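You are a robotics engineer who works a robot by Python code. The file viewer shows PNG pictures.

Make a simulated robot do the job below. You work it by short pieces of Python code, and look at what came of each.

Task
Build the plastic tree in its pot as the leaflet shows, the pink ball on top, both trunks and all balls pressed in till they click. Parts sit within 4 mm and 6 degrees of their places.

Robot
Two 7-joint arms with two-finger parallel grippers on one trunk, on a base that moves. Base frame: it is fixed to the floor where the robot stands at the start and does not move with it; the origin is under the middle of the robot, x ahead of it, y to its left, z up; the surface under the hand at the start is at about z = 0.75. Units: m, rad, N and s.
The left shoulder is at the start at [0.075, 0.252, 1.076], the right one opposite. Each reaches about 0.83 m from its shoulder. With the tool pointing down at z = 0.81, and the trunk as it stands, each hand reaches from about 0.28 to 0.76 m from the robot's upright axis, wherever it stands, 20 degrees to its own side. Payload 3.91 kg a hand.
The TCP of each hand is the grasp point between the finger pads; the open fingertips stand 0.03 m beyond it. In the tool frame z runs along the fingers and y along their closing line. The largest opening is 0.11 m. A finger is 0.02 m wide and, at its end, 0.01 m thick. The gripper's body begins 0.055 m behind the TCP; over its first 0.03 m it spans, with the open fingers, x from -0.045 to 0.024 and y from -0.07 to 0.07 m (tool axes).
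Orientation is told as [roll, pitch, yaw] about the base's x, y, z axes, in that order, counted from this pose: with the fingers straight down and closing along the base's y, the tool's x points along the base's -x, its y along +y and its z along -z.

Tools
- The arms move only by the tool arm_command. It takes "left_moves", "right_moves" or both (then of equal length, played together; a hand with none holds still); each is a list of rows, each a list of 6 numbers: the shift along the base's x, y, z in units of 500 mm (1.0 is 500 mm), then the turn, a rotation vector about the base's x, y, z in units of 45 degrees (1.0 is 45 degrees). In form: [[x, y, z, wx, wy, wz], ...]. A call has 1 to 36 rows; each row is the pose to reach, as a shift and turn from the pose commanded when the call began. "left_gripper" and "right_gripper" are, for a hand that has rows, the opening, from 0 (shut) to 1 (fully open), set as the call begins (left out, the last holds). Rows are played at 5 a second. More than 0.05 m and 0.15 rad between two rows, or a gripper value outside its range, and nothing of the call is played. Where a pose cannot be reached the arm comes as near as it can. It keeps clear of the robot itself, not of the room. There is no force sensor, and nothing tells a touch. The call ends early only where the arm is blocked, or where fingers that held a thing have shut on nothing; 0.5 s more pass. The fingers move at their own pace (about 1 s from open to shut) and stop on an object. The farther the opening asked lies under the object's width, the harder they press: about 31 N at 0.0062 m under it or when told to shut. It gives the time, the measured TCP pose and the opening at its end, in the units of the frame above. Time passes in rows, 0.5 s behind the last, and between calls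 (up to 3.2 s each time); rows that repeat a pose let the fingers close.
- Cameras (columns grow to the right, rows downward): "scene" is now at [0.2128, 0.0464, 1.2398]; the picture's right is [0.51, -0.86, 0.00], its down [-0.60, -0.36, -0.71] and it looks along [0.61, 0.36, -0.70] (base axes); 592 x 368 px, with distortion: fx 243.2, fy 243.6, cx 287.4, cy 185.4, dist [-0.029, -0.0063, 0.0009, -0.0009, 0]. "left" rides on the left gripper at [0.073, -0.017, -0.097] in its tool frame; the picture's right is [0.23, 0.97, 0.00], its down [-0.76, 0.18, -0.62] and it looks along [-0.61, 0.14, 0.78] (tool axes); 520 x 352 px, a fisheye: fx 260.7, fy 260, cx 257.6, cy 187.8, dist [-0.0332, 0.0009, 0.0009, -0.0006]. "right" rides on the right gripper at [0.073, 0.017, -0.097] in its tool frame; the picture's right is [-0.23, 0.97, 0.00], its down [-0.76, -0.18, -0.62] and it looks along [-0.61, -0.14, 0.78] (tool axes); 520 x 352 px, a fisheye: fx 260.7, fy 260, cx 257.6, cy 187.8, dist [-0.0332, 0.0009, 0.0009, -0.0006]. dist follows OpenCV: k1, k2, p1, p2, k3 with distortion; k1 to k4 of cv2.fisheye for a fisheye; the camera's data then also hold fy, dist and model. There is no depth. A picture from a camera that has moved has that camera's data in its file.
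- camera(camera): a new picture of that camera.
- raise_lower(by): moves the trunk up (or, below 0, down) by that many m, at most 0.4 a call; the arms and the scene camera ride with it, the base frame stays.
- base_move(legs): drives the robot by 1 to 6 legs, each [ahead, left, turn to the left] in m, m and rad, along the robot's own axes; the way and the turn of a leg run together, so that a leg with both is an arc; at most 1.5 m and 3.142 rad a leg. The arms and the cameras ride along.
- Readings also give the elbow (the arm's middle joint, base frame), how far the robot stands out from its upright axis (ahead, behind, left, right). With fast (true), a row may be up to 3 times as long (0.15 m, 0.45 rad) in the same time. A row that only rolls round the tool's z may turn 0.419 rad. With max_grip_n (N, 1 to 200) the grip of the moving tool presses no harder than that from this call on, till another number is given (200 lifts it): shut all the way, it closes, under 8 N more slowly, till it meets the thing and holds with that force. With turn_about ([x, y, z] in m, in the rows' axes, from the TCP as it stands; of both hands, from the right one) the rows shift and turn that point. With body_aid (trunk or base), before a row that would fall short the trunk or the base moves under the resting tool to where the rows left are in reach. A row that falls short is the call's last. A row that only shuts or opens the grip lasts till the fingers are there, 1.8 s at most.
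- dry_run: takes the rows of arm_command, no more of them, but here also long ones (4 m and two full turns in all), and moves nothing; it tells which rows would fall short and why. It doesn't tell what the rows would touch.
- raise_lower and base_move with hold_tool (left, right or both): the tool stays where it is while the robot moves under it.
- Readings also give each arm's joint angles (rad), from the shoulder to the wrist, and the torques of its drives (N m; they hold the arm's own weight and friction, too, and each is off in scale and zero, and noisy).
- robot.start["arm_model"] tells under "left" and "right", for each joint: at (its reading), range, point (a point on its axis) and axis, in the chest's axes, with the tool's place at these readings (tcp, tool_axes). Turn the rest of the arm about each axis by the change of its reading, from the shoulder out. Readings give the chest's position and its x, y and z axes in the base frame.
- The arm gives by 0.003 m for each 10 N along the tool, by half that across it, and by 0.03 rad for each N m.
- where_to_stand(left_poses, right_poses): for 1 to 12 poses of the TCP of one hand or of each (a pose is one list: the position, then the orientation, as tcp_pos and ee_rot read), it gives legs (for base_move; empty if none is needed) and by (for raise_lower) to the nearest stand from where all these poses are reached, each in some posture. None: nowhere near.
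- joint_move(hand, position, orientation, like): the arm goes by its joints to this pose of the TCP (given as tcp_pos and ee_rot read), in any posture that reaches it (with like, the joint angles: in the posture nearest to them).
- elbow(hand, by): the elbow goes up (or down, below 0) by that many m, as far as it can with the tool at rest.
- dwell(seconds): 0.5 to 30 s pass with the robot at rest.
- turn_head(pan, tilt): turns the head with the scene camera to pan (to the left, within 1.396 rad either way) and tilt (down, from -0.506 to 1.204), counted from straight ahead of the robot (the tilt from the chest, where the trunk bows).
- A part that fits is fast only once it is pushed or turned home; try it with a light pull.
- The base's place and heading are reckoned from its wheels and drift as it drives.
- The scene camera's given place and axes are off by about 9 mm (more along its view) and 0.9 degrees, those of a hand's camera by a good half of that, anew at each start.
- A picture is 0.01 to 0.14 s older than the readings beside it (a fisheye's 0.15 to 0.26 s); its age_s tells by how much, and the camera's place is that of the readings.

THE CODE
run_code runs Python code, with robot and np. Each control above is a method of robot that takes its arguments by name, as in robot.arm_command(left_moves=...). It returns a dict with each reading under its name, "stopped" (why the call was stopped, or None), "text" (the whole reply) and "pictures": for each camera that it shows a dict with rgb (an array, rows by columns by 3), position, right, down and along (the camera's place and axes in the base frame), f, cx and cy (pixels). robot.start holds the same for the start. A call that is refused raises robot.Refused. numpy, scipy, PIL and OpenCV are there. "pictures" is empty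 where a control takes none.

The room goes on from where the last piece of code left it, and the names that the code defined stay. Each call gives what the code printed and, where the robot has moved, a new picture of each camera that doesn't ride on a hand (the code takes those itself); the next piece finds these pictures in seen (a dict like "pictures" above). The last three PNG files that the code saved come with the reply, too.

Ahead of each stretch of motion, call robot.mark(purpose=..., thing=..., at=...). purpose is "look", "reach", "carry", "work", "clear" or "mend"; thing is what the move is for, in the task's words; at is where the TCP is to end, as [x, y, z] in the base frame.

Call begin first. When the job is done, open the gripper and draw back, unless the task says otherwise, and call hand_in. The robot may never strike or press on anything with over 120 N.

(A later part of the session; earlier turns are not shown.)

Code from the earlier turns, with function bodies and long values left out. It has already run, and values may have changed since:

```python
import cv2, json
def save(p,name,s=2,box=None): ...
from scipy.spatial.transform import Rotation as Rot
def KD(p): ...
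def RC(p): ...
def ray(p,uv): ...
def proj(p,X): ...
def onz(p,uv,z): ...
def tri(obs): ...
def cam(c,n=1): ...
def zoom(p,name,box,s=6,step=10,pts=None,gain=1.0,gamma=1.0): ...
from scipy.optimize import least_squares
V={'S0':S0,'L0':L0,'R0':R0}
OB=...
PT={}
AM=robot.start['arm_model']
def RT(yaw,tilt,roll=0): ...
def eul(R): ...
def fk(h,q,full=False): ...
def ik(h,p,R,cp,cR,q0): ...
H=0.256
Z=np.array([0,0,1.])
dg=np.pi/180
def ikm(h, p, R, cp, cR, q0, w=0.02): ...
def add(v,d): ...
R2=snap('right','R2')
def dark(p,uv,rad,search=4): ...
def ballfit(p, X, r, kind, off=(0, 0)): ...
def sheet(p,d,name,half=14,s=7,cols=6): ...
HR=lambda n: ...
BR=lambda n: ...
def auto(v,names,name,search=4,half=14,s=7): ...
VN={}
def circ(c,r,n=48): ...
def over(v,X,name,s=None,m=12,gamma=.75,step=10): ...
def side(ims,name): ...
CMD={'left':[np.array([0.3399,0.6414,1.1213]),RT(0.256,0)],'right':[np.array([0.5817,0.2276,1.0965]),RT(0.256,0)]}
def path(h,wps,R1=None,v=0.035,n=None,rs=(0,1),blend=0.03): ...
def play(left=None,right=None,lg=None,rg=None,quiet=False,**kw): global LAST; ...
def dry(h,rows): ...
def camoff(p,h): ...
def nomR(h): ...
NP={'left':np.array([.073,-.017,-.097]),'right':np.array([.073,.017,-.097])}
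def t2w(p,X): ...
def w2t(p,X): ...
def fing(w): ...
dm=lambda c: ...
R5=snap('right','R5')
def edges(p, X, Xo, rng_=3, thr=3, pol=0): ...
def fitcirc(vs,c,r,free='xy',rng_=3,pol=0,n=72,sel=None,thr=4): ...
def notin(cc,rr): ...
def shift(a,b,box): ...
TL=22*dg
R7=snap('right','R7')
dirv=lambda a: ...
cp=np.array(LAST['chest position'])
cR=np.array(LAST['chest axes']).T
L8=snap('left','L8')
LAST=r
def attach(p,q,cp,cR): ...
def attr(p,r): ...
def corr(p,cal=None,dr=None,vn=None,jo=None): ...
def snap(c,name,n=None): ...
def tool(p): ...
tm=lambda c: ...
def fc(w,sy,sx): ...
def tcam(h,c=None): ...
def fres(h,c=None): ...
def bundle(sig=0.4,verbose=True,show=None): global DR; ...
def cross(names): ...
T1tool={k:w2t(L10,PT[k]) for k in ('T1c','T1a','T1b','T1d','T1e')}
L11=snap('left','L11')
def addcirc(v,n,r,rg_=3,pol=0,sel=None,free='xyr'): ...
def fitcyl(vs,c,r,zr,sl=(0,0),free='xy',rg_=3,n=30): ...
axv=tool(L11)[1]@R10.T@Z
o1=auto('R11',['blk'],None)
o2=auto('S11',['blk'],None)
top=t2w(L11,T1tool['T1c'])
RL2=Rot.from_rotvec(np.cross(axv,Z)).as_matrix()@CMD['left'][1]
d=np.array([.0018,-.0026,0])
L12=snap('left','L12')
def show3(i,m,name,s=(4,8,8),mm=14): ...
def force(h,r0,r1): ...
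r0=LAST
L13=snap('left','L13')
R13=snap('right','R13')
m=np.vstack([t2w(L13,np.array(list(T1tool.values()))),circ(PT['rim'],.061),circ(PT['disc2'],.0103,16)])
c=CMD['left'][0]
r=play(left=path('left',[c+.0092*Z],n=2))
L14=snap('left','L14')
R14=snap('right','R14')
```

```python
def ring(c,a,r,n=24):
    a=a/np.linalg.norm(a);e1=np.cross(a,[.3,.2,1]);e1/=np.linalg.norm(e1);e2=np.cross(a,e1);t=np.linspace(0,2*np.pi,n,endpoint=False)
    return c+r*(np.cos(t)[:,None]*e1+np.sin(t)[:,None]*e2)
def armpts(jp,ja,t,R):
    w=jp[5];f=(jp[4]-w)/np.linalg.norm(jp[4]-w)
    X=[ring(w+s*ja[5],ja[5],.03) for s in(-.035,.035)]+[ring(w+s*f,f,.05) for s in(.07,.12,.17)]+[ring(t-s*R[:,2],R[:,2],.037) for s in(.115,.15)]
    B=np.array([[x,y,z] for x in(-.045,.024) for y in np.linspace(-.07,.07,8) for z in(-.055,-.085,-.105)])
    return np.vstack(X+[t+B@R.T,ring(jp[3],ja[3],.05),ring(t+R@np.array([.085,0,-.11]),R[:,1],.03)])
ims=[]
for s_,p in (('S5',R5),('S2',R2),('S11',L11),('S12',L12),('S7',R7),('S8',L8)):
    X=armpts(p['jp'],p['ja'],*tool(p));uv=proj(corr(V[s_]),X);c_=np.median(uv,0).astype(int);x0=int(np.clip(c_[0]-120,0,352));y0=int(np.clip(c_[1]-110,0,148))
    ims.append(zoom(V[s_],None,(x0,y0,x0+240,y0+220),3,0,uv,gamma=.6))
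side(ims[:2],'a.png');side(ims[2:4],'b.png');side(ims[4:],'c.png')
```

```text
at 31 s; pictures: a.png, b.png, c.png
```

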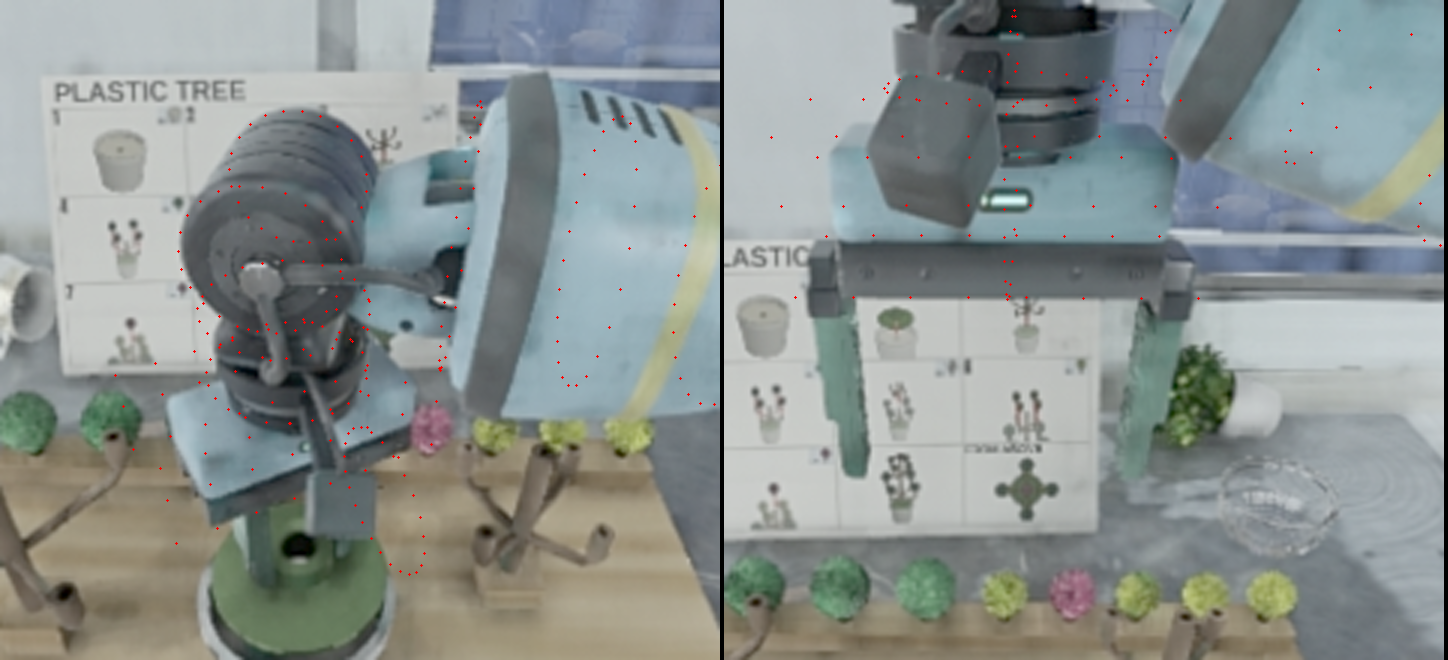

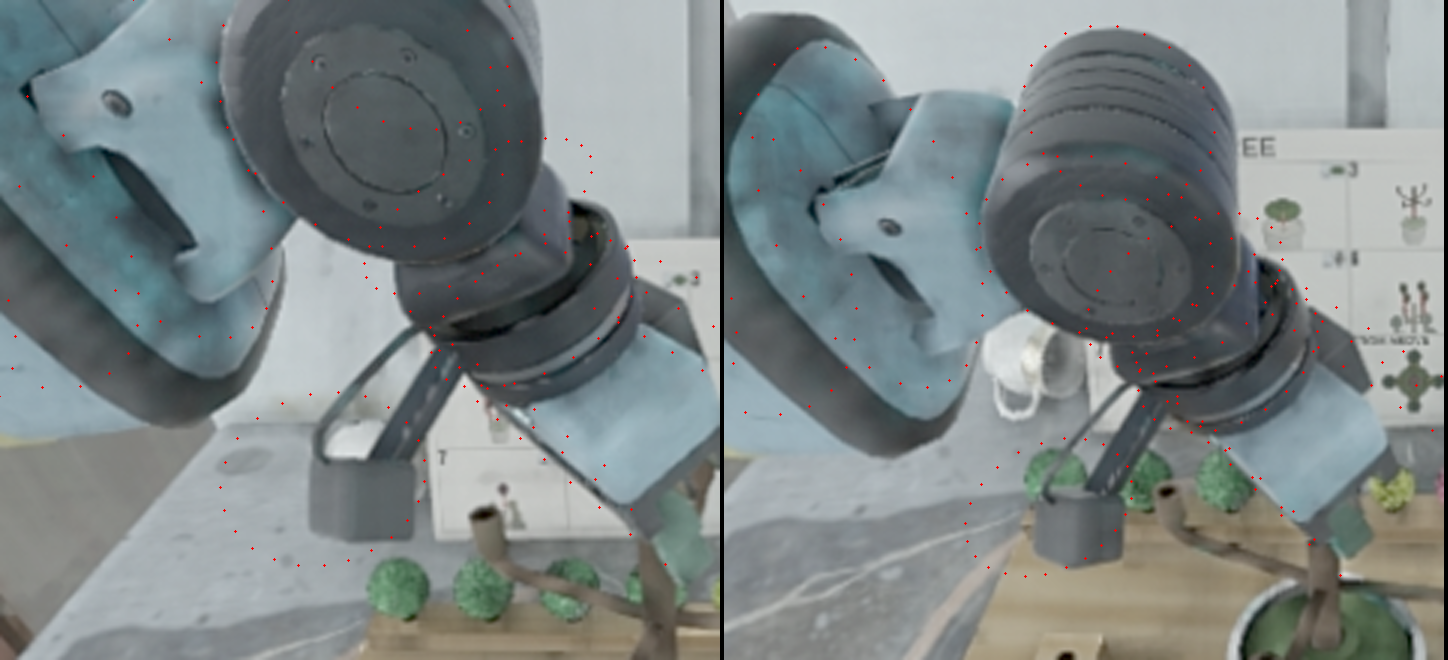

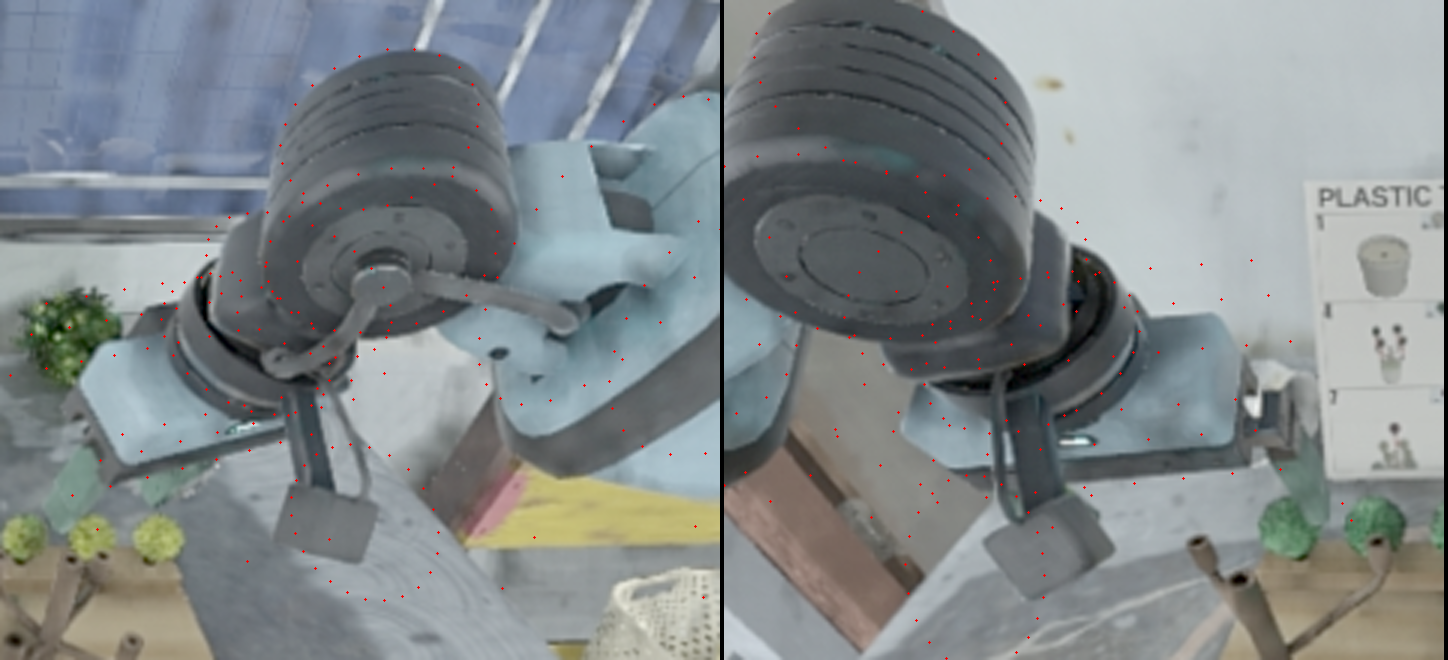

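```python
AX=np.array([.5635,.250,0])
def tree(dark=(),upper=False,light=(),ang=0,t2=False):
    S=[]
    for k in range(4):
        d=dirv(ang+k*np.pi/2)
        S+=[[*(AX+.0877*d+z*Z),.008] for z in(.925,.935,.945)]+[[*(AX+.05*d+.912*Z),.006]]
        if k in dark:S.append([*(AX+.0877*d+.98*Z),.026])
        if upper:S+=[[*(AX+.054*d+z*Z),.008] for z in(1.05,1.06,1.072)]
        if k in light:S.append([*(AX+.054*d+1.10*Z),.021])
        if t2:S+=[[*(PT['T2'+'abde'[k]]-z*Z),.008] for z in(.005,.02)]
    S+=[[*(AX+z*Z),.01] for z in np.arange(.9,1.11 if upper else .98,.015)]
    if t2:S+=[[*(PT['T2c']-z*Z),.009] for z in(.005,.02,.04)]
    S+=[[*X,.006] for X in circ(AX+.856*Z,.056,24)]
    return np.array(S)
def dcyl(X,a,b,r):
    L=np.linalg.norm(b-a);u=(b-a)/L;s=(X-a)@u;rr=np.linalg.norm(X-a-s[:,None]*u,axis=1)-r;ss=abs(s-L/2)-L/2
    return np.hypot(np.maximum(rr,0),np.maximum(ss,0))+np.minimum(np.maximum(rr,ss),0)
def dbox(X,lo,hi):
    d=np.maximum(np.array(lo)-X,X-np.array(hi));return np.linalg.norm(np.maximum(d,0),axis=1)+np.minimum(d.max(1),0)
def clear(h,q,S):
    P_,R_,ps,ax=fk(h,q,True);t=cp+cR@P_;R=cR@R_;jp=cp+ps@cR.T;ja=ax@cR.T;X=S[:,:3];r=S[:,3];w=jp[5];f=(jp[4]-w)/np.linalg.norm(jp[4]-w);Xt=(X-t)@R
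    d={'body':dbox(Xt,[-.045,-.058,-.105],[.024,.058,-.055]),'flange':dcyl(X,t-.105*R[:,2],w,.037),'j6':dcyl(X,w-.04*ja[5],w+.04*ja[5],.032),'fore':dcyl(X,w+.062*f,w+.2*f,.068),'elb':dcyl(X,w+.2*f,jp[3]+.05*f,.06),'cam':np.linalg.norm(Xt-NP[h]*1.1,axis=1)-.022}
    return {k:int(1e3*(v-r).min()) for k,v in d.items()},jp[3]
def ike(h,p,R,ez,q0):
    pp=cR.T@(p-cp);RR=cR.T@R;rg=np.array(AM[h]['range'])
    def f(q):
        a,b,ps,_=fk(h,q,True);return np.r_[(a-pp)*10,cv2.Rodrigues(b@RR.T)[0].ravel()*2,.5*((cp+cR@ps[3])[2]-ez)]
    s=least_squares(f,np.clip(q0,rg[:,0]+.06,rg[:,1]-.06),bounds=(rg[:,0]+.05,rg[:,1]-.05),max_nfev=40)
    return s.x,np.linalg.norm(s.fun[:6])/10
cp=np.array(LAST['chest position']);cR=np.array(LAST['chest axes']).T
qL=np.array(LAST['left_joint angles']);qR=np.array([2.1,.2,-1.6,1.2,-1.6,1.2,-2.5])
for n,dk in (('D4',()),('D3',(3,))):
  for y in(-40,-51,-65):
    for ez in(1.02,1.08,1.14):
        R=RT(H+y*dg,TL);q,e=ike('left',PT[n]-.014*R[:,2],R,ez,qL);print(n,y,ez,np.round(q,2),round(e,4),clear('left',q,tree(dk))[0])
for n,ys in (('Y1',(25,38,45)),('PK',(-40,0,38))):
  for y in ys:
    for ez in(1.0,1.06,1.12):
        R=RT(H+y*dg,TL);q,e=ike('right',PT[n]-.016*R[:,2],R,ez,qR);print(n,y,ez,np.round(q,2),round(e,4),clear('right',q,tree((0,1,2,3),True))[0])
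```

```text
D4 -40 1.02 [ 1.94  0.22 -1.46  1.11  1.31 -1.18  0.19] 0.0 {'body': 33, 'flange': 55, 'j6': 61, 'fore': 23, 'elb': 106, 'cam': 41}
D4 -40 1.08 [ 2.16  0.2  -1.88  1.11  1.66 -0.95  0.22] 0.0 {'body': 33, 'flange': 55, 'j6': 61, 'fore': 36, 'elb': 125, 'cam': 41}
D4 -40 1.14 [ 2.37  0.08 -2.33  1.11  2.15 -0.69  0.1 ] 0.0 {'body': 33, 'flange': 55, 'j6': 61, 'fore': 45, 'elb': 142, 'cam': 41}
D4 -51 1.02 [ 1.94  0.22 -1.45  1.06  1.4  -1.17 -0.07] 0.0 {'body': 43, 'flange': 64, 'j6': 73, 'fore': 31, 'elb': 106, 'cam': 55}
D4 -51 1.08 [ 2.16  0.2  -1.89  1.06  1.79 -0.94 -0.07] 0.0 {'body': 43, 'flange': 64, 'j6': 73, 'fore': 44, 'elb': 126, 'cam': 55}
D4 -51 1.14 [ 2.38  0.06 -2.38  1.06  2.37 -0.7  -0.26] 0.0 {'body': 43, 'flange': 64, 'j6': 73, 'fore': 51, 'elb': 141, 'cam': 55}
D4 -65 1.02 [ 1.93  0.2  -1.42  0.96  1.51 -1.2  -0.41] 0.0 {'body': 49, 'flange': 75, 'j6': 88, 'fore': 40, 'elb': 100, 'cam': 81}
D4 -65 1.08 [ 2.16  0.17 -1.92  0.96  1.98 -0.97 -0.46] 0.0 {'body': 49, 'flange': 75, 'j6': 88, 'fore': 53, 'elb': 121, 'cam': 81}
D4 -65 1.14 [ 2.38  0.02 -2.49  0.96  2.69 -0.75 -0.72] 0.0 {'body': 49, 'flange': 75, 'j6': 88, 'fore': 60, 'elb': 134, 'cam': 81}
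D3 -40 1.02 [ 1.93  0.41 -1.45  1.23  1.34 -1.17  0.12] 0.0 {'body': 74, 'flange': 89, 'j6': 82, 'fore': 65, 'elb': 165, 'cam': 68}
D3 -40 1.08 [ 2.16  0.39 -1.85  1.23  1.64 -0.95  0.15] 0.0 {'body': 74, 'flange': 89, 'j6': 82, 'fore': 75, 'elb': 180, 'cam': 68}
D3 -40 1.14 [ 2.37  0.28 -2.28  1.23  2.05 -0.7   0.05] 0.0 {'body': 74, 'flange': 89, 'j6': 82, 'fore': 81, 'elb': 188, 'cam': 68}
D3 -51 1.02 [ 1.93  0.4  -1.44  1.18  1.44 -1.18 -0.14] 0.0 {'body': 78, 'flange': 100, 'j6': 94, 'fore': 73, 'elb': 164, 'cam': 91}
D3 -51 1.08 [ 2.16  0.38 -1.87  1.18  1.77 -0.95 -0.15] 0.0 {'body': 78, 'flange': 100, 'j6': 94, 'fore': 82, 'elb': 179, 'cam': 91}
D3 -51 1.14 [ 2.38  0.26 -2.32  1.18  2.24 -0.71 -0.29] 0.0 {'body': 78, 'flange': 100, 'j6': 94, 'fore': 87, 'elb': 186, 'cam': 91}
D3 -65 1.02 [ 1.93  0.38 -1.42  1.08  1.55 -1.21 -0.48] 0.0 {'body': 91, 'flange': 113, 'j6': 111, 'fore': 84, 'elb': 158, 'cam': 120}
D3 -65 1.08 [ 2.16  0.36 -1.89  1.08  1.94 -0.98 -0.52] 0.0 {'body': 91, 'flange': 113, 'j6': 111, 'fore': 91, 'elb': 174, 'cam': 120}
D3 -65 1.14 [ 2.38  0.22 -2.4   1.08  2.52 -0.77 -0.74] 0.0 {'body': 91, 'flange': 113, 'j6': 113, 'fore': 94, 'elb': 179, 'cam': 120}
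Y1 25 1.0 [ 1.87  0.22 -1.36  1.16 -2.04  1.27 -2.64] 0.0 {'body': 16, 'flange': 11, 'j6': 5, 'fore': 22, 'elb': 87, 'cam': 39}
Y1 25 1.06 [ 2.09  0.22 -1.75  1.16 -1.73  1.05 -2.57] 0.0 {'body': 16, 'flange': 11, 'j6': 4, 'fore': 29, 'elb': 99, 'cam': 39}
Y1 25 1.12 [ 2.3   0.13 -2.16  1.16 -1.37  0.81 -2.57] 0.0 {'body': 16, 'flange': 11, 'j6': 4, 'fore': 33, 'elb': 106, 'cam': 39}
Y1 38 1.0 [ 1.86  0.23 -1.34  1.13 -1.95  1.24 -2.93] 0.0 {'body': 24, 'flange': 26, 'j6': 21, 'fore': 34, 'elb': 94, 'cam': 62}
Y1 38 1.06 [ 2.09  0.24 -1.75  1.13 -1.62  1.01 -2.87] 0.0 {'body': 24, 'flange': 26, 'j6': 20, 'fore': 41, 'elb': 106, 'cam': 62}
Y1 38 1.12 [ 2.3   0.15 -2.18  1.13 -1.21  0.77 -2.92] 0.0 {'body': 24, 'flange': 26, 'j6': 21, 'fore': 43, 'elb': 111, 'cam': 62}
Y1 45 1.0 [ 2.09  0.26 -1.77  1.17 -1.61  0.98 -2.95] 0.0097 {'body': 24, 'flange': 26, 'j6': 19, 'fore': 40, 'elb': 112, 'cam': 70}
Y1 45 1.06 [ 2.12  0.25 -1.81  1.17 -1.58  0.96 -2.95] 0.0096 {'body': 24, 'flange': 26, 'j6': 19, 'fore': 41, 'elb': 113, 'cam': 70}
Y1 45 1.12 [ 2.14  0.25 -1.85  1.17 -1.54  0.94 -2.95] 0.0097 {'body': 24, 'flange': 26, 'j6': 19, 'fore': 41, 'elb': 114, 'cam': 70}
PK -40 1.0 [ 1.87  0.12 -1.32  1.03 -2.28  1.62 -1.59] 0.0 {'body': 63, 'flange': 3, 'j6': 0, 'fore': 11, 'elb': 55, 'cam': 9}
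PK -40 1.06 [ 2.09  0.12 -1.76  1.03 -1.88  1.41 -1.47] 0.0 {'body': 63, 'flange': 3, 'j6': 0, 'fore': 22, 'elb': 71, 'cam': 9}
PK -40 1.12 [ 2.3   0.02 -2.23  1.03 -1.45  1.15 -1.45] 0.0 {'body': 63, 'flange': 3, 'j6': 0, 'fore': 27, 'elb': 80, 'cam': 9}
PK 0 1.0 [ 1.86  0.3  -1.36  1.25 -2.15  1.38 -2.2 ] 0.0 {'body': 42, 'flange': 31, 'j6': 19, 'fore': 32, 'elb': 114, 'cam': 43}
PK 0 1.06 [ 2.08  0.3  -1.74  1.25 -1.88  1.18 -2.1 ] 0.0 {'body': 42, 'flange': 31, 'j6': 18, 'fore': 37, 'elb': 125, 'cam': 43}
PK 0 1.12 [ 2.3   0.22 -2.12  1.25 -1.59  0.94 -2.05] 0.0 {'body': 42, 'flange': 31, 'j6': 18, 'fore': 40, 'elb': 130, 'cam': 43}
PK 38 1.0 [ 1.94  0.39 -1.48  1.23 -1.81  1.16 -2.95] 0.0005 {'body': 62, 'flange': 75, 'j6': 67, 'fore': 71, 'elb': 148, 'cam': 109}
PK 38 1.06 [ 2.08  0.38 -1.74  1.22 -1.62  1.01 -2.93] 0.0 {'body': 63, 'flange': 75, 'j6': 68, 'fore': 74, 'elb': 153, 'cam': 110}
PK 38 1.12 [ 2.27  0.32 -2.08  1.23 -1.34  0.82 -2.95] 0.0002 {'body': 62, 'flange': 75, 'j6': 68, 'fore': 75, 'elb': 156, 'cam': 109}
at 31 s; pictures: none, as the robot has not moved
```

```python
def chk(h,rows,S,ez=None):
    q=np.array(LAST[h+'_joint angles']);p0,R0_=CMD[h];best={}
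    for r_ in rows:
        p=p0+r_[:3]*.5;R=Rot.from_rotvec(r_[3:]*np.pi/4).as_matrix()@R0_
        q,e=ik(h,p,R,cp,cR,q);d,el=clear(h,q,S)
        Xt=(S[:,:3]-p)@R;Xt[:,1]=abs(Xt[:,1]);d['fing']=int(1e3*(dbox(Xt,[-.01,chk.w/2,-.055],[.01,chk.w/2+.014,.03])-S[:,3]).min())
        if chk.load is not None: d['load']=int(1e3*min((np.linalg.norm(S[:,:3]-(p+R@l[:3]),axis=1)-S[:,3]-l[3]).min() for l in chk.load))
        d['ik']=-int(e*1e4)
        for k,v in d.items():best[k]=min(best.get(k,999),v)
    print('clearance mm',best,'elbow',el,np.round(q,2));return best
chk.load=None;chk.w=.066
robot.mark(purpose="clear",thing="lower trunk",at=[0.5642,0.2502,1.03])
c=CMD['left'][0]
play(left=path('left',[c-.003*Z],n=1),lg=0.066)
RG=RT(H-51*dg,TL,0.011)
GD=0.013
def gp(n,R,gd=GD): return PT[n]-gd*R[:,2]
c=CMD['left'][0];g=gp('D4',RG)
rows=path('left',[c+.075*Z,g*[1,1,0]+1.03*Z,g+.05*Z],RG,blend=.07)
b=chk('left',rows,tree());assert min(b.values())>-3
robot.mark(purpose="reach",thing="dark green ball",at=g.tolist())
play(left=rows)
L15=snap('left','L15');R15=snap('right','R15');S15=snap('scene','S15');print(tool(L15)[0],eul(tool(L15)[1]),LAST['left_elbow'])
zoom(L15,'a.png',(0,0,520,352),3,50,proj(corr(L15),np.array(list(PT.values()))))
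for k,n in zip(('T1c','T1e','T1a','T1b','T1d'),('Ac','A0','A1','A2','A3')): PT[n]=t2w(L14,T1tool[k])+[0,.0016,.001]
m=np.vstack([circ(PT[n],.007 if n!='Ac' else .009,12) for n in('Ac','A0','A1','A2','A3')])
show3(15,m,'b.png',(0,6,6))
```

```text
32.1 left cmd [0.5642 0.2502 0.9677] err mm [ 1.4 -1.3  0.1] mrad [-1.  3. -2.] w 0.0655 q [2.19, 0.442, -1.443, 1.92, 1.466, -1.391, 0.599] tau [18.45, -0.89, 9.24, -1.05, -0.2, 0.26, -0.01] chest [0.1533, 0.1286, 1.0872]
clearance mm {'body': 42, 'flange': 70, 'j6': 102, 'fore': 63, 'elb': 121, 'cam': 51, 'fing': 22, 'ik': 0} elbow [0.4129 0.5066 1.0505] [ 2.03  0.23 -1.46  1.09  1.46 -1.22 -0.04]
34.8 left cmd [0.7424 0.3184 0.8824] err mm [-1.2  0.7  0. ] mrad [-1. -6. -4.] w 0.0655 q [2.039, 0.237, -1.484, 1.098, 1.473, -1.21, -0.037] tau [23.33, -0.88, 8.55, 0.45, 0.06, 0.28, -0.01] chest [0.1542, 0.129, 1.0868]
[0.7415 0.3151 0.8814] [ 0.0015 -0.3934 -0.6335] [0.4111, 0.5102, 1.0531]
at 35 s; pictures: scene, a.png, b.png
```

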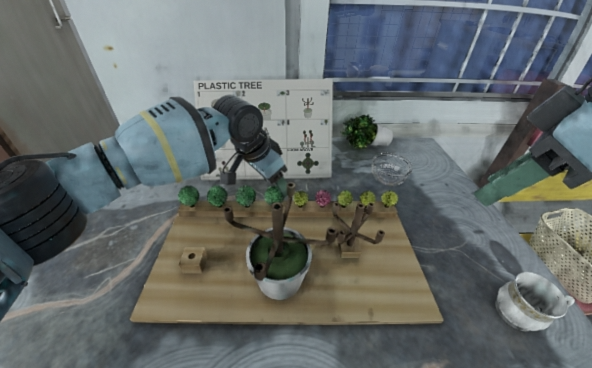

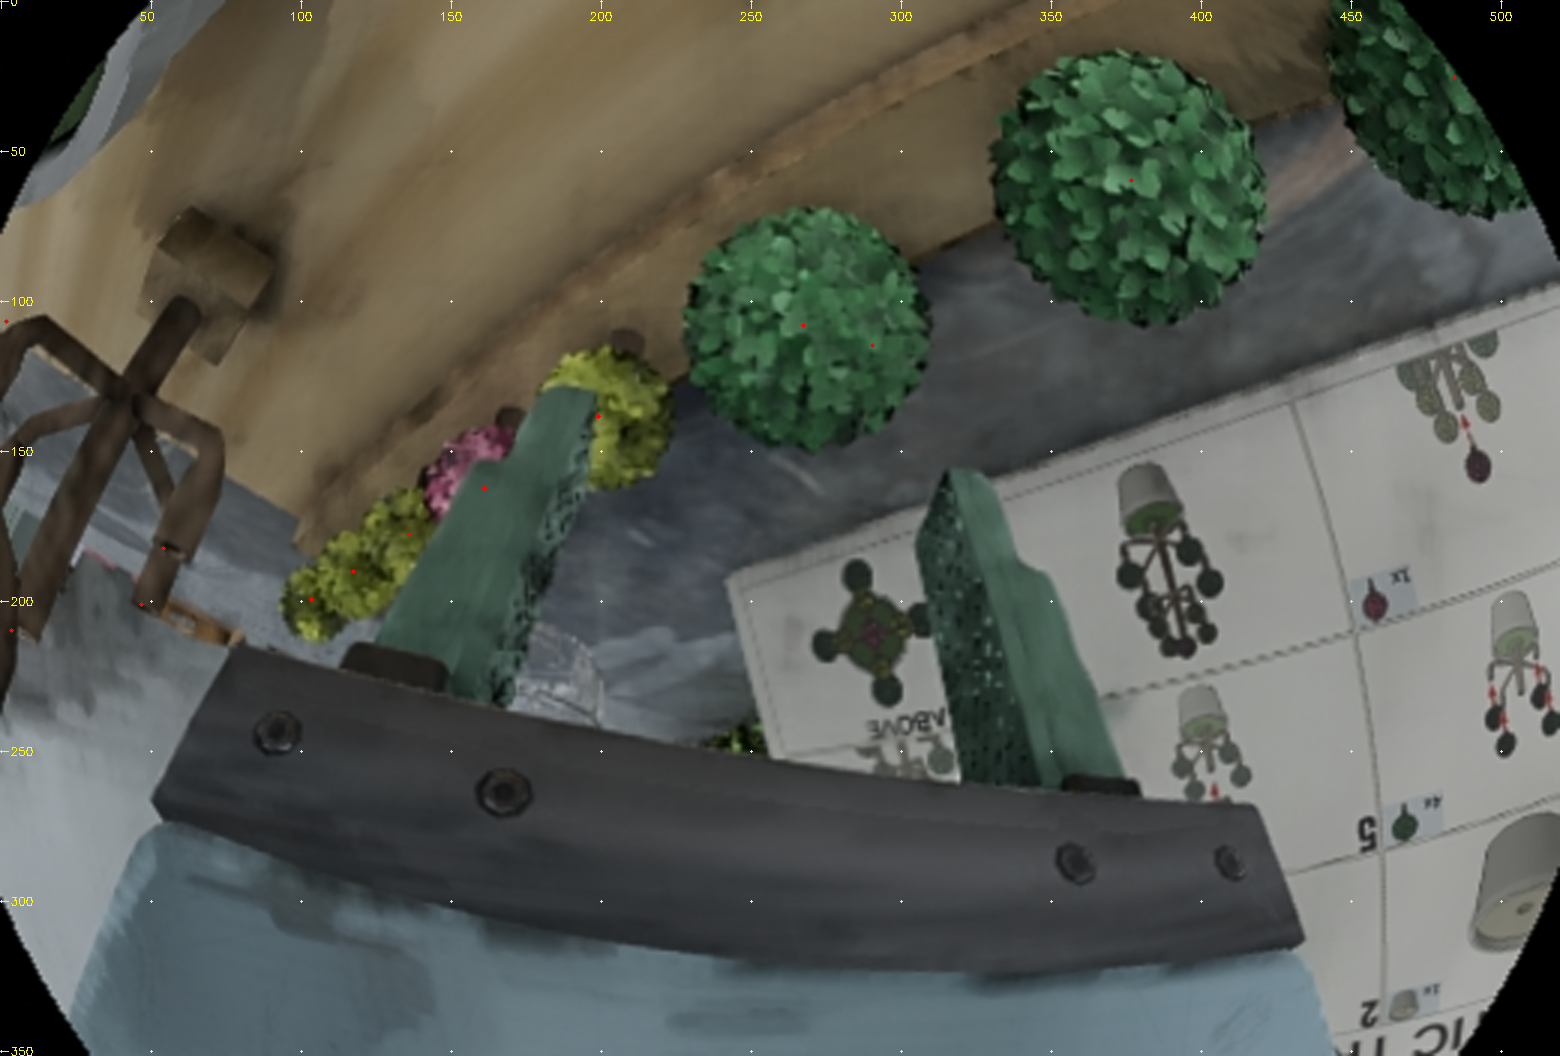

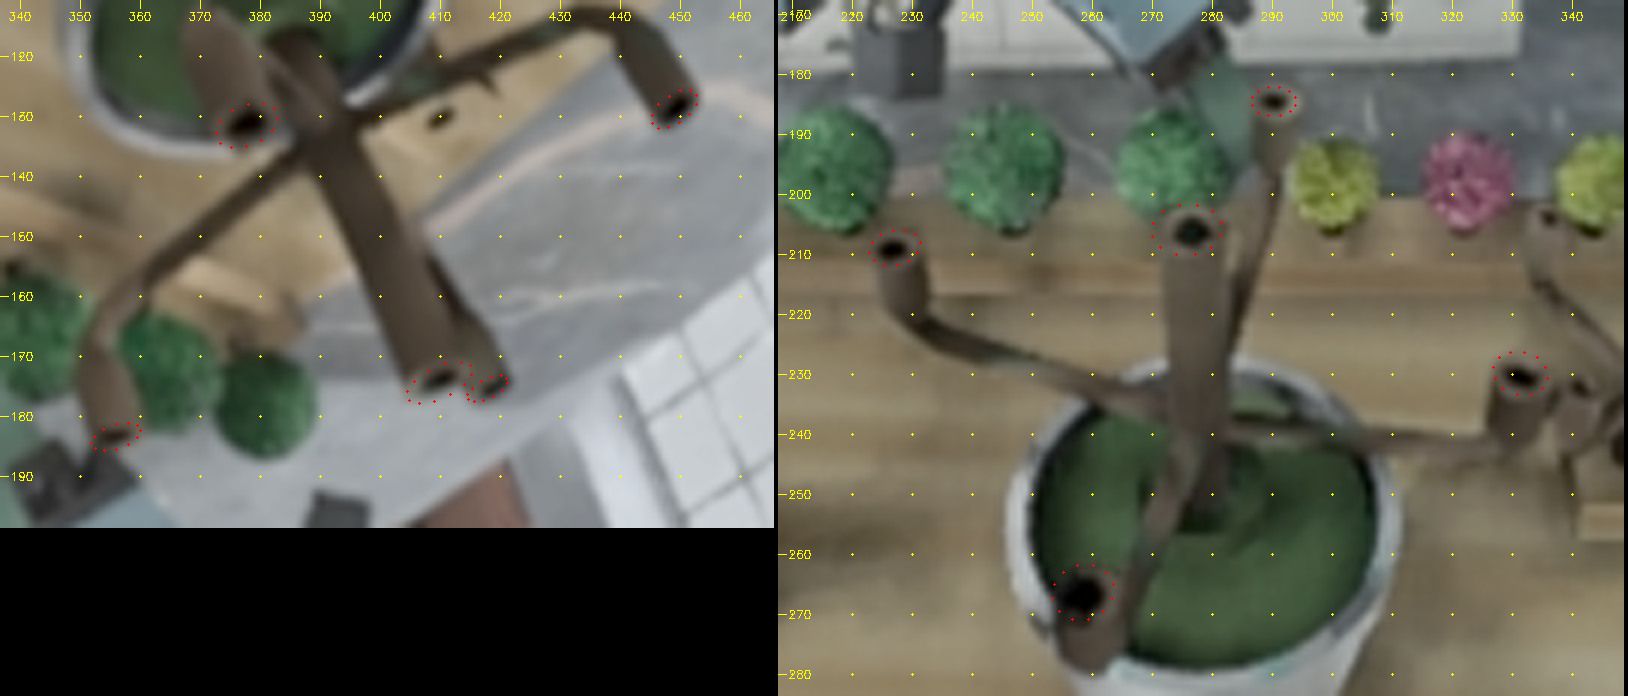

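```python
zoom(np.ascontiguousarray(L15['rgb'][140:275,255:430][::-1,::-1]),'c.png',(0,0,175,135),7,0,gamma=.6)
add('L15',auto('L15',['D4','D3'],'a.png',half=55,s=3))
add('S15',auto('S15',['Ac','A0','A1','A2','A3','D1','D2','D3','Y1','PK','T2a'],None,2));add('R15',auto('R15',['Ac','A0','A2','A3','T2a','T2d','Y4','PK'],None,2))
addcirc('S15','rim',.061,1.6);addcirc('R15','rim',.061,1.6)
bundle(show=['D4','D3','Ac','A0','A1','A2','A3'])
t,R=tool(L15);print(t,w2t(L15,PT['D4']))
tg=CMD['left'][0]+(gp('D4',R)-t)
rows=path('left',[tg],n=3);chk('left',rows,tree())
play(left=rows)
L16=snap('left','L16');o=auto('L16',['D4'],None);add('L16',o);bundle(show=['D4']);print(w2t(L16,PT['D4']))
zoom(L16,'b.png',(120,0,460,260),4,20,proj(corr(L16),np.vstack([PT['D4'],t2w(L16,fing(.0655))])),gamma=.8)
```

```text
D4 [268.3 108.4] [1.2 0.5] r 0.0257 72
D3 [376.3  61.1] [-0.5  1.5] r 0.0255 72
Ac [276.7 206.3] [1.  0.6] r [0.0034 0.0044]
A0 [290.  184.5] [-0.1  0.1] r [0.0024 0.0037]
A1 [226.6 209.3] [-0.4  0.5] r [0.0027 0.004 ]
A2 [258.  266.9] [-0.4  0.7] r [0.004  0.0049]
A3 [331.4 230.5] [0.1 0.8] r [0.0023 0.0044]
D1 [188.3 195.9] [-0.1  0.4] r 0.0247 72
D2 [216.6 196.1] [-0.3  0.4] r 0.0252 72
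D3 [245.2 195.8] [-0.1  0.1] r 0.0259 72
Y1 [300.7 198.1] [0.2 0.4] r 0.0187 72
PK [322.6 197.7] [-0.1  0.4] r 0.0203 72
T2a [380.8 232.1] [0.1 0. ] r [0.0026 0.0037]
A0 [354.3 184.3] [-1.6  0.9] r [0.0027 0.0066]
A2 [449.1 128.4] [ 0.2 -0.3] r [0.0022 0.0041]
A3 [377.8 131.1] [ 0.1 -0.4] r [0.0028 0.004 ]
T2a [268.8  92.4] [0.2 0.1] r [0.0022 0.003 ]
T2d [314.8 109. ] [-0.8 -0.2] r [0.0022 0.0045]
Y4 [182.1 124.7] [-0.2 -0.1] r 0.0193 72
PK [268.3 144.9] [-0.3 -0.2] r 0.0195 72
S15 rim [0.5633 0.249  0.8601 0.0609] (54, 0.19)
R15 rim [0.5634 0.2494 0.8601 0.0609] (56, 0.21)
scene [ 0.0084 -0.0007 -0.0056  0.0081  0.0198  0.0184] 0.0
left [ 0.0013 -0.0018 -0.0014  0.0043  0.0041 -0.0057] [-3.1 -0.7  2.6  1.3  4.6  6.1  1.9]
right [-0.0001  0.0002  0.0003  0.0085 -0.0014  0.0008] [-2.4  2.3 -0.9 -3.6  0.6  2.8 -1.6]
L15 [-0.1 -0.  -0.3  0.1 -0.1 -0.1]
R15 [ 0.1 -0.1  0.1 -0.1  0.1 -0.2]
S15 [-0.1 -0.2  0.   0.7  0.2  0.4]
D3 [0.7276 0.3869 0.8208] L0(-0.1,0.1) R0(0.2,0.1) S1(0.0,0.3) S2(0.2,-0.2) S8(0.4,-0.0) L15(0.3,-0.2) S15(0.2,0.1)
D4 [0.7472 0.3158 0.8197] L2(0.3,0.1) L8(0.1,-0.4) R8(0.2,0.1) S8(0.1,-0.1) L9(0.0,0.3) L11(-0.1,-0.1) L15(-0.3,0.1)
A0 [0.6553 0.2506 0.9503] S15(0.0,-0.5) R15(0.1,-0.4)
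A2 [0.4762 0.2495 0.9512] S15(0.0,0.1) R15(-0.0,0.1)
A3 [0.5637 0.1612 0.9515] S15(-0.0,-0.1) R15(0.0,-0.0)
[0.7412 0.3152 0.8814] [0.0195 0.0039 0.0587]
clearance mm {'body': 43, 'flange': 65, 'j6': 74, 'fore': 33, 'elb': 108, 'cam': 52, 'fing': 55, 'ik': 0} elbow [0.4114 0.5028 1.0253] [ 1.96  0.22 -1.49  1.05  1.42 -1.15 -0.07]
35.8 left cmd [0.7443 0.3219 0.8327] err mm [-1.   1.8 -1. ] mrad [ 0. -4. -4.] w 0.0655 q [1.955, 0.227, -1.492, 1.054, 1.428, -1.141, -0.072] tau [22.84, -0.87, 8.15, 1.02, -0.02, 0.45, 0.04] chest [0.1543, 0.129, 1.0868]
D4 [251.5 170.5] [ 0.7 -5.7] r 0.0255 69
scene [ 0.0085 -0.0007 -0.0057  0.0073  0.0195  0.0185] 0.0
left [ 0.0012 -0.0017 -0.0012  0.0048  0.0052 -0.0057] [-1.5 -0.4  1.4  2.5  5.9  6.4  2.5]
right [-0.0001  0.0002  0.0003  0.0085 -0.0014  0.0009] [-3.   2.3 -0.9 -3.4  0.9  2.9 -1.5]
R15 [ 0.1 -0.1  0.1 -0.1  0.1 -0.2]
S15 [-0.1 -0.2  0.   0.7  0.2  0.4]
L16 [-0.1  1.3  0.1 -0.8 -0.1 -0. ]
D4 [0.7469 0.3158 0.8192] L8(0.2,-0.4) R8(0.1,0.1) S8(0.1,-0.0) L9(0.1,0.2) L11(-0.1,-0.2) L15(-0.2,-0.1) L16(-0.1,0.7)
[ 0.0004 -0.0015  0.0136]
at 36 s; pictures: scene, c.png, a.png, b.png
```

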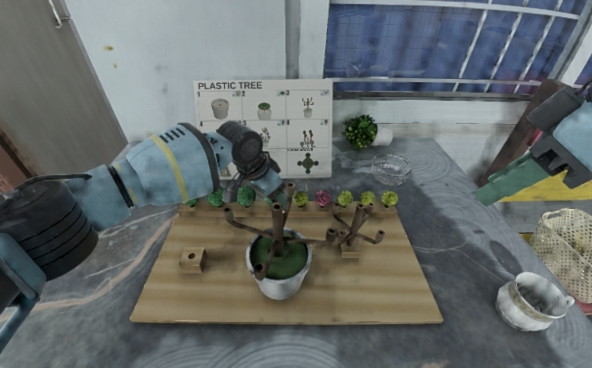

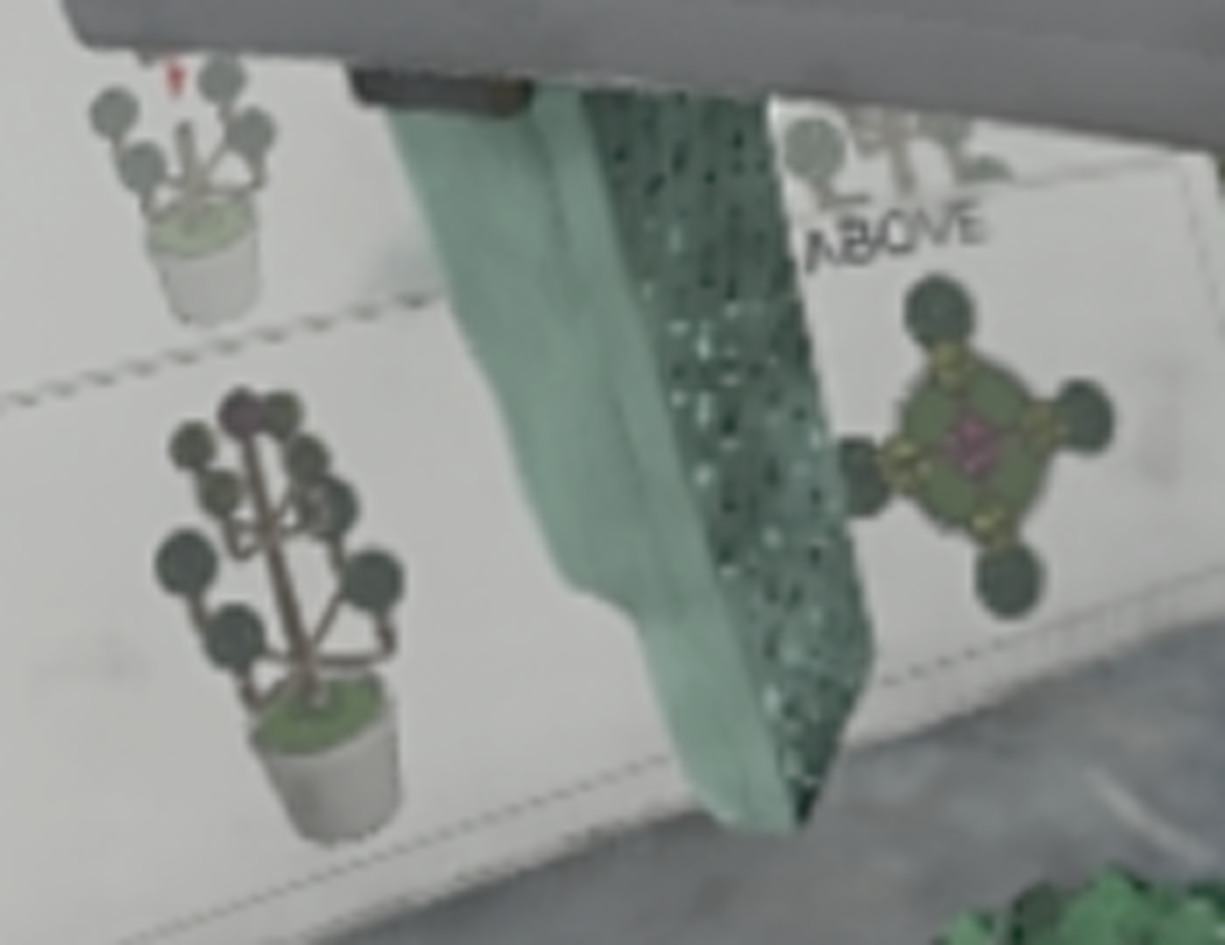

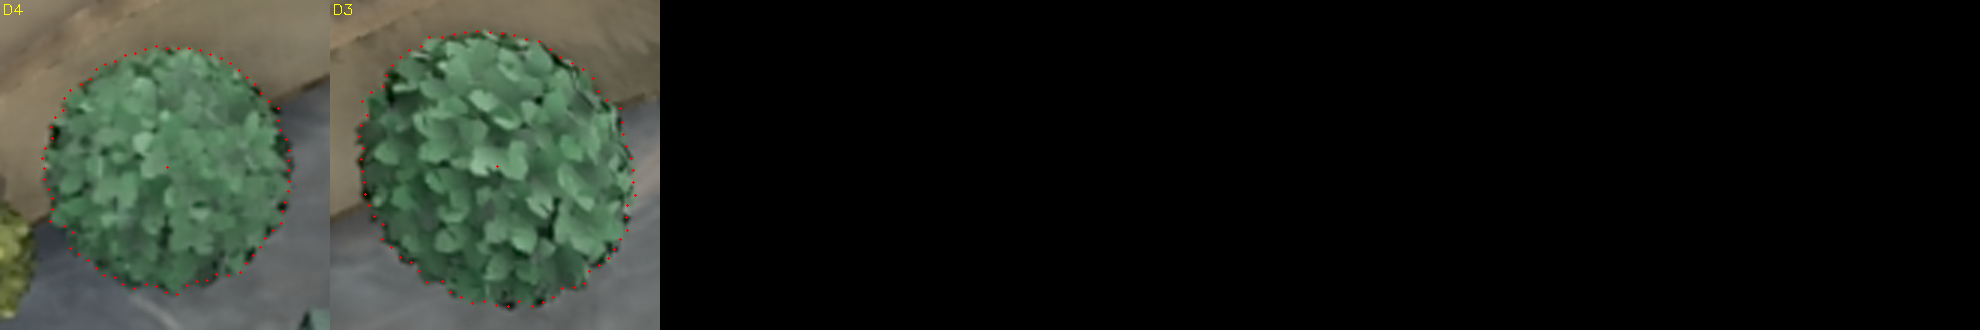

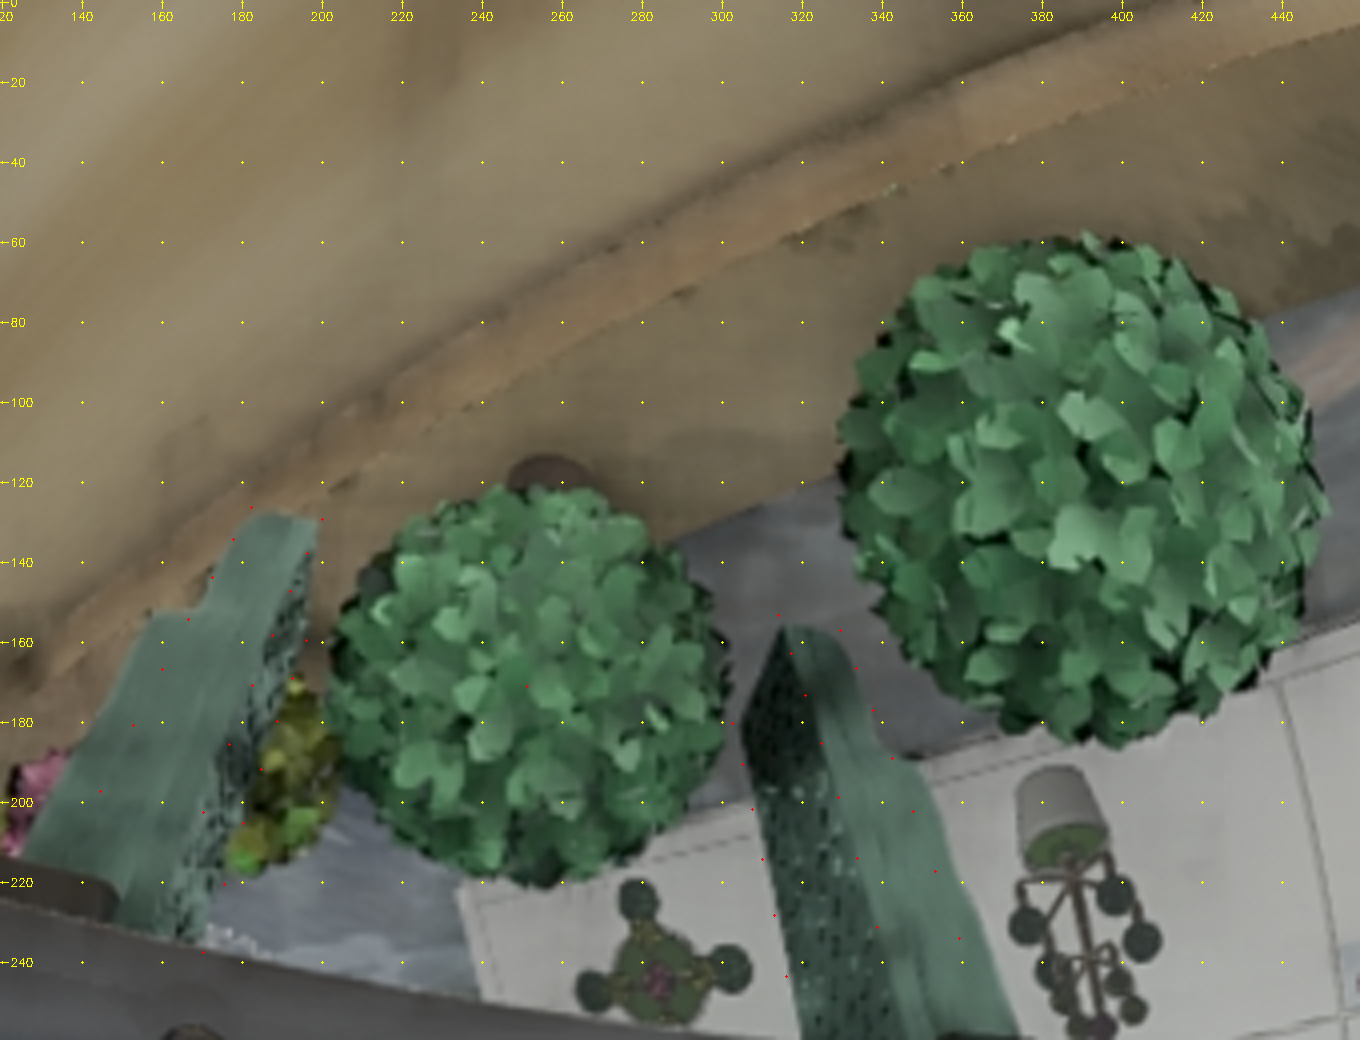

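```python
VS=np.r_[[.0012]*3,[.0015]*3]
OB['A0']['R15']=(355.3,183.3);add('R15',{'Ac':(409.7,173.8)})
add('L16',auto('L16',['D3'],None))
for v in ('L12','L13','L14'):
    addcirc(v,'rim',.0608,4,free='xyz');add(v,auto(v,['D4','Y1'],None))
add('L14',{'Ac':(251.9,214.0),'A2':(147.5,15.0),'A1':(429.3,131.8),'A3':(141.7,185.0)})
bundle(show=['D4','Ac','A0','A1','A2','A3'])
def raw(p): h=p['cam'];return p['position']-p['R_']@nomR(h).T@NP[h]
for v in VN:
    if 'cmd' in V[v]: print(v,'fit-cmd',np.round((tool(V[v])[0]-V[v]['cmd'][0])*1e3,1),'fit-raw',np.round((tool(V[v])[0]-raw(V[v]))*1e3,1))
e=w2t(L16,PT['D4']);print(e,cross(['A0','A1','A2','A3']))
play(left=path('left',[CMD['left'][0]+RG[:,1]*(e[1]-.0002)],n=1))
play(left=np.zeros((1,6)),lg=0)
L17=snap('left','L17')
assert LAST['left_width']>.04
robot.mark(purpose="carry",thing="dark green ball",at=(PT['A3']+.036*Z-GD*RG[:,2]).tolist())
c=CMD['left'][0];hv=PT['A3']+.066*Z-GD*RG[:,2]+[.0005,.0005,0]
rows=path('left',[c*[1,1,0]+1.075*Z,hv*[1,1,0]+1.075*Z,hv],blend=.07)
chk.w=.05;chk.load=[np.r_[0,0,GD,.026],np.r_[np.array([0,0,GD])+RG.T@(-.052*Z),.004]]
b=chk('left',rows,tree());assert min(b.values())>-3
play(left=rows)
L18=snap('left','L18');R18=snap('right','R18');S18=snap('scene','S18');print(tool(L18)[0],eul(tool(L18)[1]))
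m=np.vstack([circ(PT['A3'],.007,12),t2w(L18,[0,0,GD])])
zoom(L18,'a.png',(120,0,460,260),4,20,proj(corr(L18),m),gamma=.8);show3(18,m,'b.png',(0,10,10),20)
```

```text
D3 [390.3 120.5] [-2.6 -1.4] r 0.0254 72
L12 rim [0.5629 0.2476 0.8569 0.0608] (41, 0.17)
D4 [367.3 138.7] [-1.6 -2.3] r 0.026 72
Y1 [323.6 150.1] [-1.3 -2.3] r 0.0189 72
L13 rim [0.5623 0.2488 0.8584 0.0608] (48, 0.2)
D4 [370.4 152.8] [-0.3 -1.6] r 0.0263 72
Y1 [325.1 163.5] [ 0.  -1.3] r 0.0191 72
L14 rim [0.5635 0.2478 0.8591 0.0608] (47, 0.25)
D4 [370.4 152.9] [-1.1 -0.5] r 0.0262 72
Y1 [325.2 163.7] [-0.6 -0.5] r 0.0188 72
scene [ 0.0084 -0.0006 -0.0053  0.0076  0.0192  0.0189] 0.0
left [ 0.0013 -0.0017 -0.0015  0.0052  0.004  -0.0052] [-1.  -0.5  1.   1.2  3.6  5.6  1.4]
right [-0.0001  0.0001  0.0004  0.0079 -0.0016  0.0011] [-3.5  2.1 -0.8 -3.4  0.6  2.4 -1.2]
R15 [-0.1 -0.1  0.1 -0.  -0.1  0.3]
S15 [ 0.1 -0.2  0.4  0.6  0.1  0.3]
L16 [-0.2  1.7 -0.7 -0.2 -0.1  0.2]
D4 [0.7474 0.3163 0.8189] L9(0.0,0.2) L11(-0.1,-0.2) L15(-0.0,0.1) L16(-0.4,0.0) L12(0.1,0.2) L13(0.0,0.1) L14(0.1,-0.1)
Ac [0.5638 0.2495 0.9811] S15(-0.5,-0.1) R15(-0.3,0.1) L14(-0.4,-0.1)
A0 [0.6536 0.2504 0.95  ] S15(-0.0,0.0) R15(-0.0,0.0)
A1 [0.5607 0.3354 0.9539] S15(0.2,0.2) L14(0.3,0.1)
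A2 [0.4762 0.2492 0.9514] S15(0.3,-0.0) R15(0.1,0.1) L14(0.1,-0.3)
A3 [0.5637 0.1615 0.951 ] S15(-0.0,-0.1) R15(0.1,-0.2) L14(0.0,0.1)
L9 fit-cmd [ 0.3 -3.1 -1. ] fit-raw [-0.9 -1.6 -1. ]
L10 fit-cmd [ 1.1 -2.7 -0.4] fit-raw [ 0.1 -2.3 -0.1]
L11 fit-cmd [ 0.4 -1.8 -1.1] fit-raw [-1.  -3.2 -0.7]
R11 fit-cmd [ 0.1 -3.6 -0.3] fit-raw [ 0.8 -2.1 -2. ]
L15 fit-cmd [-1.6 -2.8 -1. ] fit-raw [-1.  -2.2 -0.3]
R15 fit-cmd [-0.5 -4.1 -0.1] fit-raw [ 1.  -1.5 -1.4]
L16 fit-cmd [-0.7 -1.  -0.1] fit-raw [ 0.3 -2.2  2.1]
L12 fit-cmd [ 0.2 -1.5  0.2] fit-raw [-0.3 -0.9  2. ]
L13 fit-cmd [-0.2 -0.6  5.7] fit-raw [ 0.1 -2.   0.5]
L14 fit-cmd [-0.3 -1.  -3. ] fit-raw [-1.4 -1.   0.4]
[-0.0001 -0.0016  0.0149] (array([0.5636, 0.2492, 0.9516]), array([0.0901, 0.0863, 0.0874, 0.0877]), np.float64(0.6780837248142934))
36.3 left cmd [0.7432 0.3205 0.8327] err mm [-1.8  1.5 -0.2] mrad [-1. -6. -4.] w 0.0655 q [1.955, 0.229, -1.492, 1.061, 1.426, -1.143, -0.065] tau [22.89, -0.58, 8.05, 0.94, 0.0, 0.33, 0.01] chest [0.1542, 0.1289, 1.0868]
37.3 left cmd [0.7432 0.3205 0.8327] err mm [-1.9  1.6 -0.2] mrad [-1. -6. -4.] w 0.0502 q [1.957, 0.229, -1.492, 1.063, 1.426, -1.143, -0.065] tau [22.81, -0.75, 8.16, 0.82, 0.09, 0.39, -0.04] chest [0.1542, 0.129, 1.0868]
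clearance mm {'body': 44, 'flange': 65, 'j6': 77, 'fore': 37, 'elb': 109, 'cam': 53, 'fing': 49, 'load': 7, 'ik': 0} elbow [0.4172 0.4902 1.122 ] [ 2.23  0.18 -1.3   1.78  1.48 -1.55  0.72]
40.6 left cmd [0.5602 0.1648 1.029 ] err mm [-0.4  0.4 -0. ] mrad [-1.  2. -5.] w 0.0502 q [2.325, 0.202, -1.405, 1.777, 1.557, -1.443, 0.716] tau [17.39, 0.45, 9.18, -1.59, -0.4, 0.34, 0.03] chest [0.1542, 0.1289, 1.0865]
[0.5613 0.1632 1.0291] [ 0.0026 -0.3842 -0.6364]
at 41 s; pictures: scene, a.png, b.png
```

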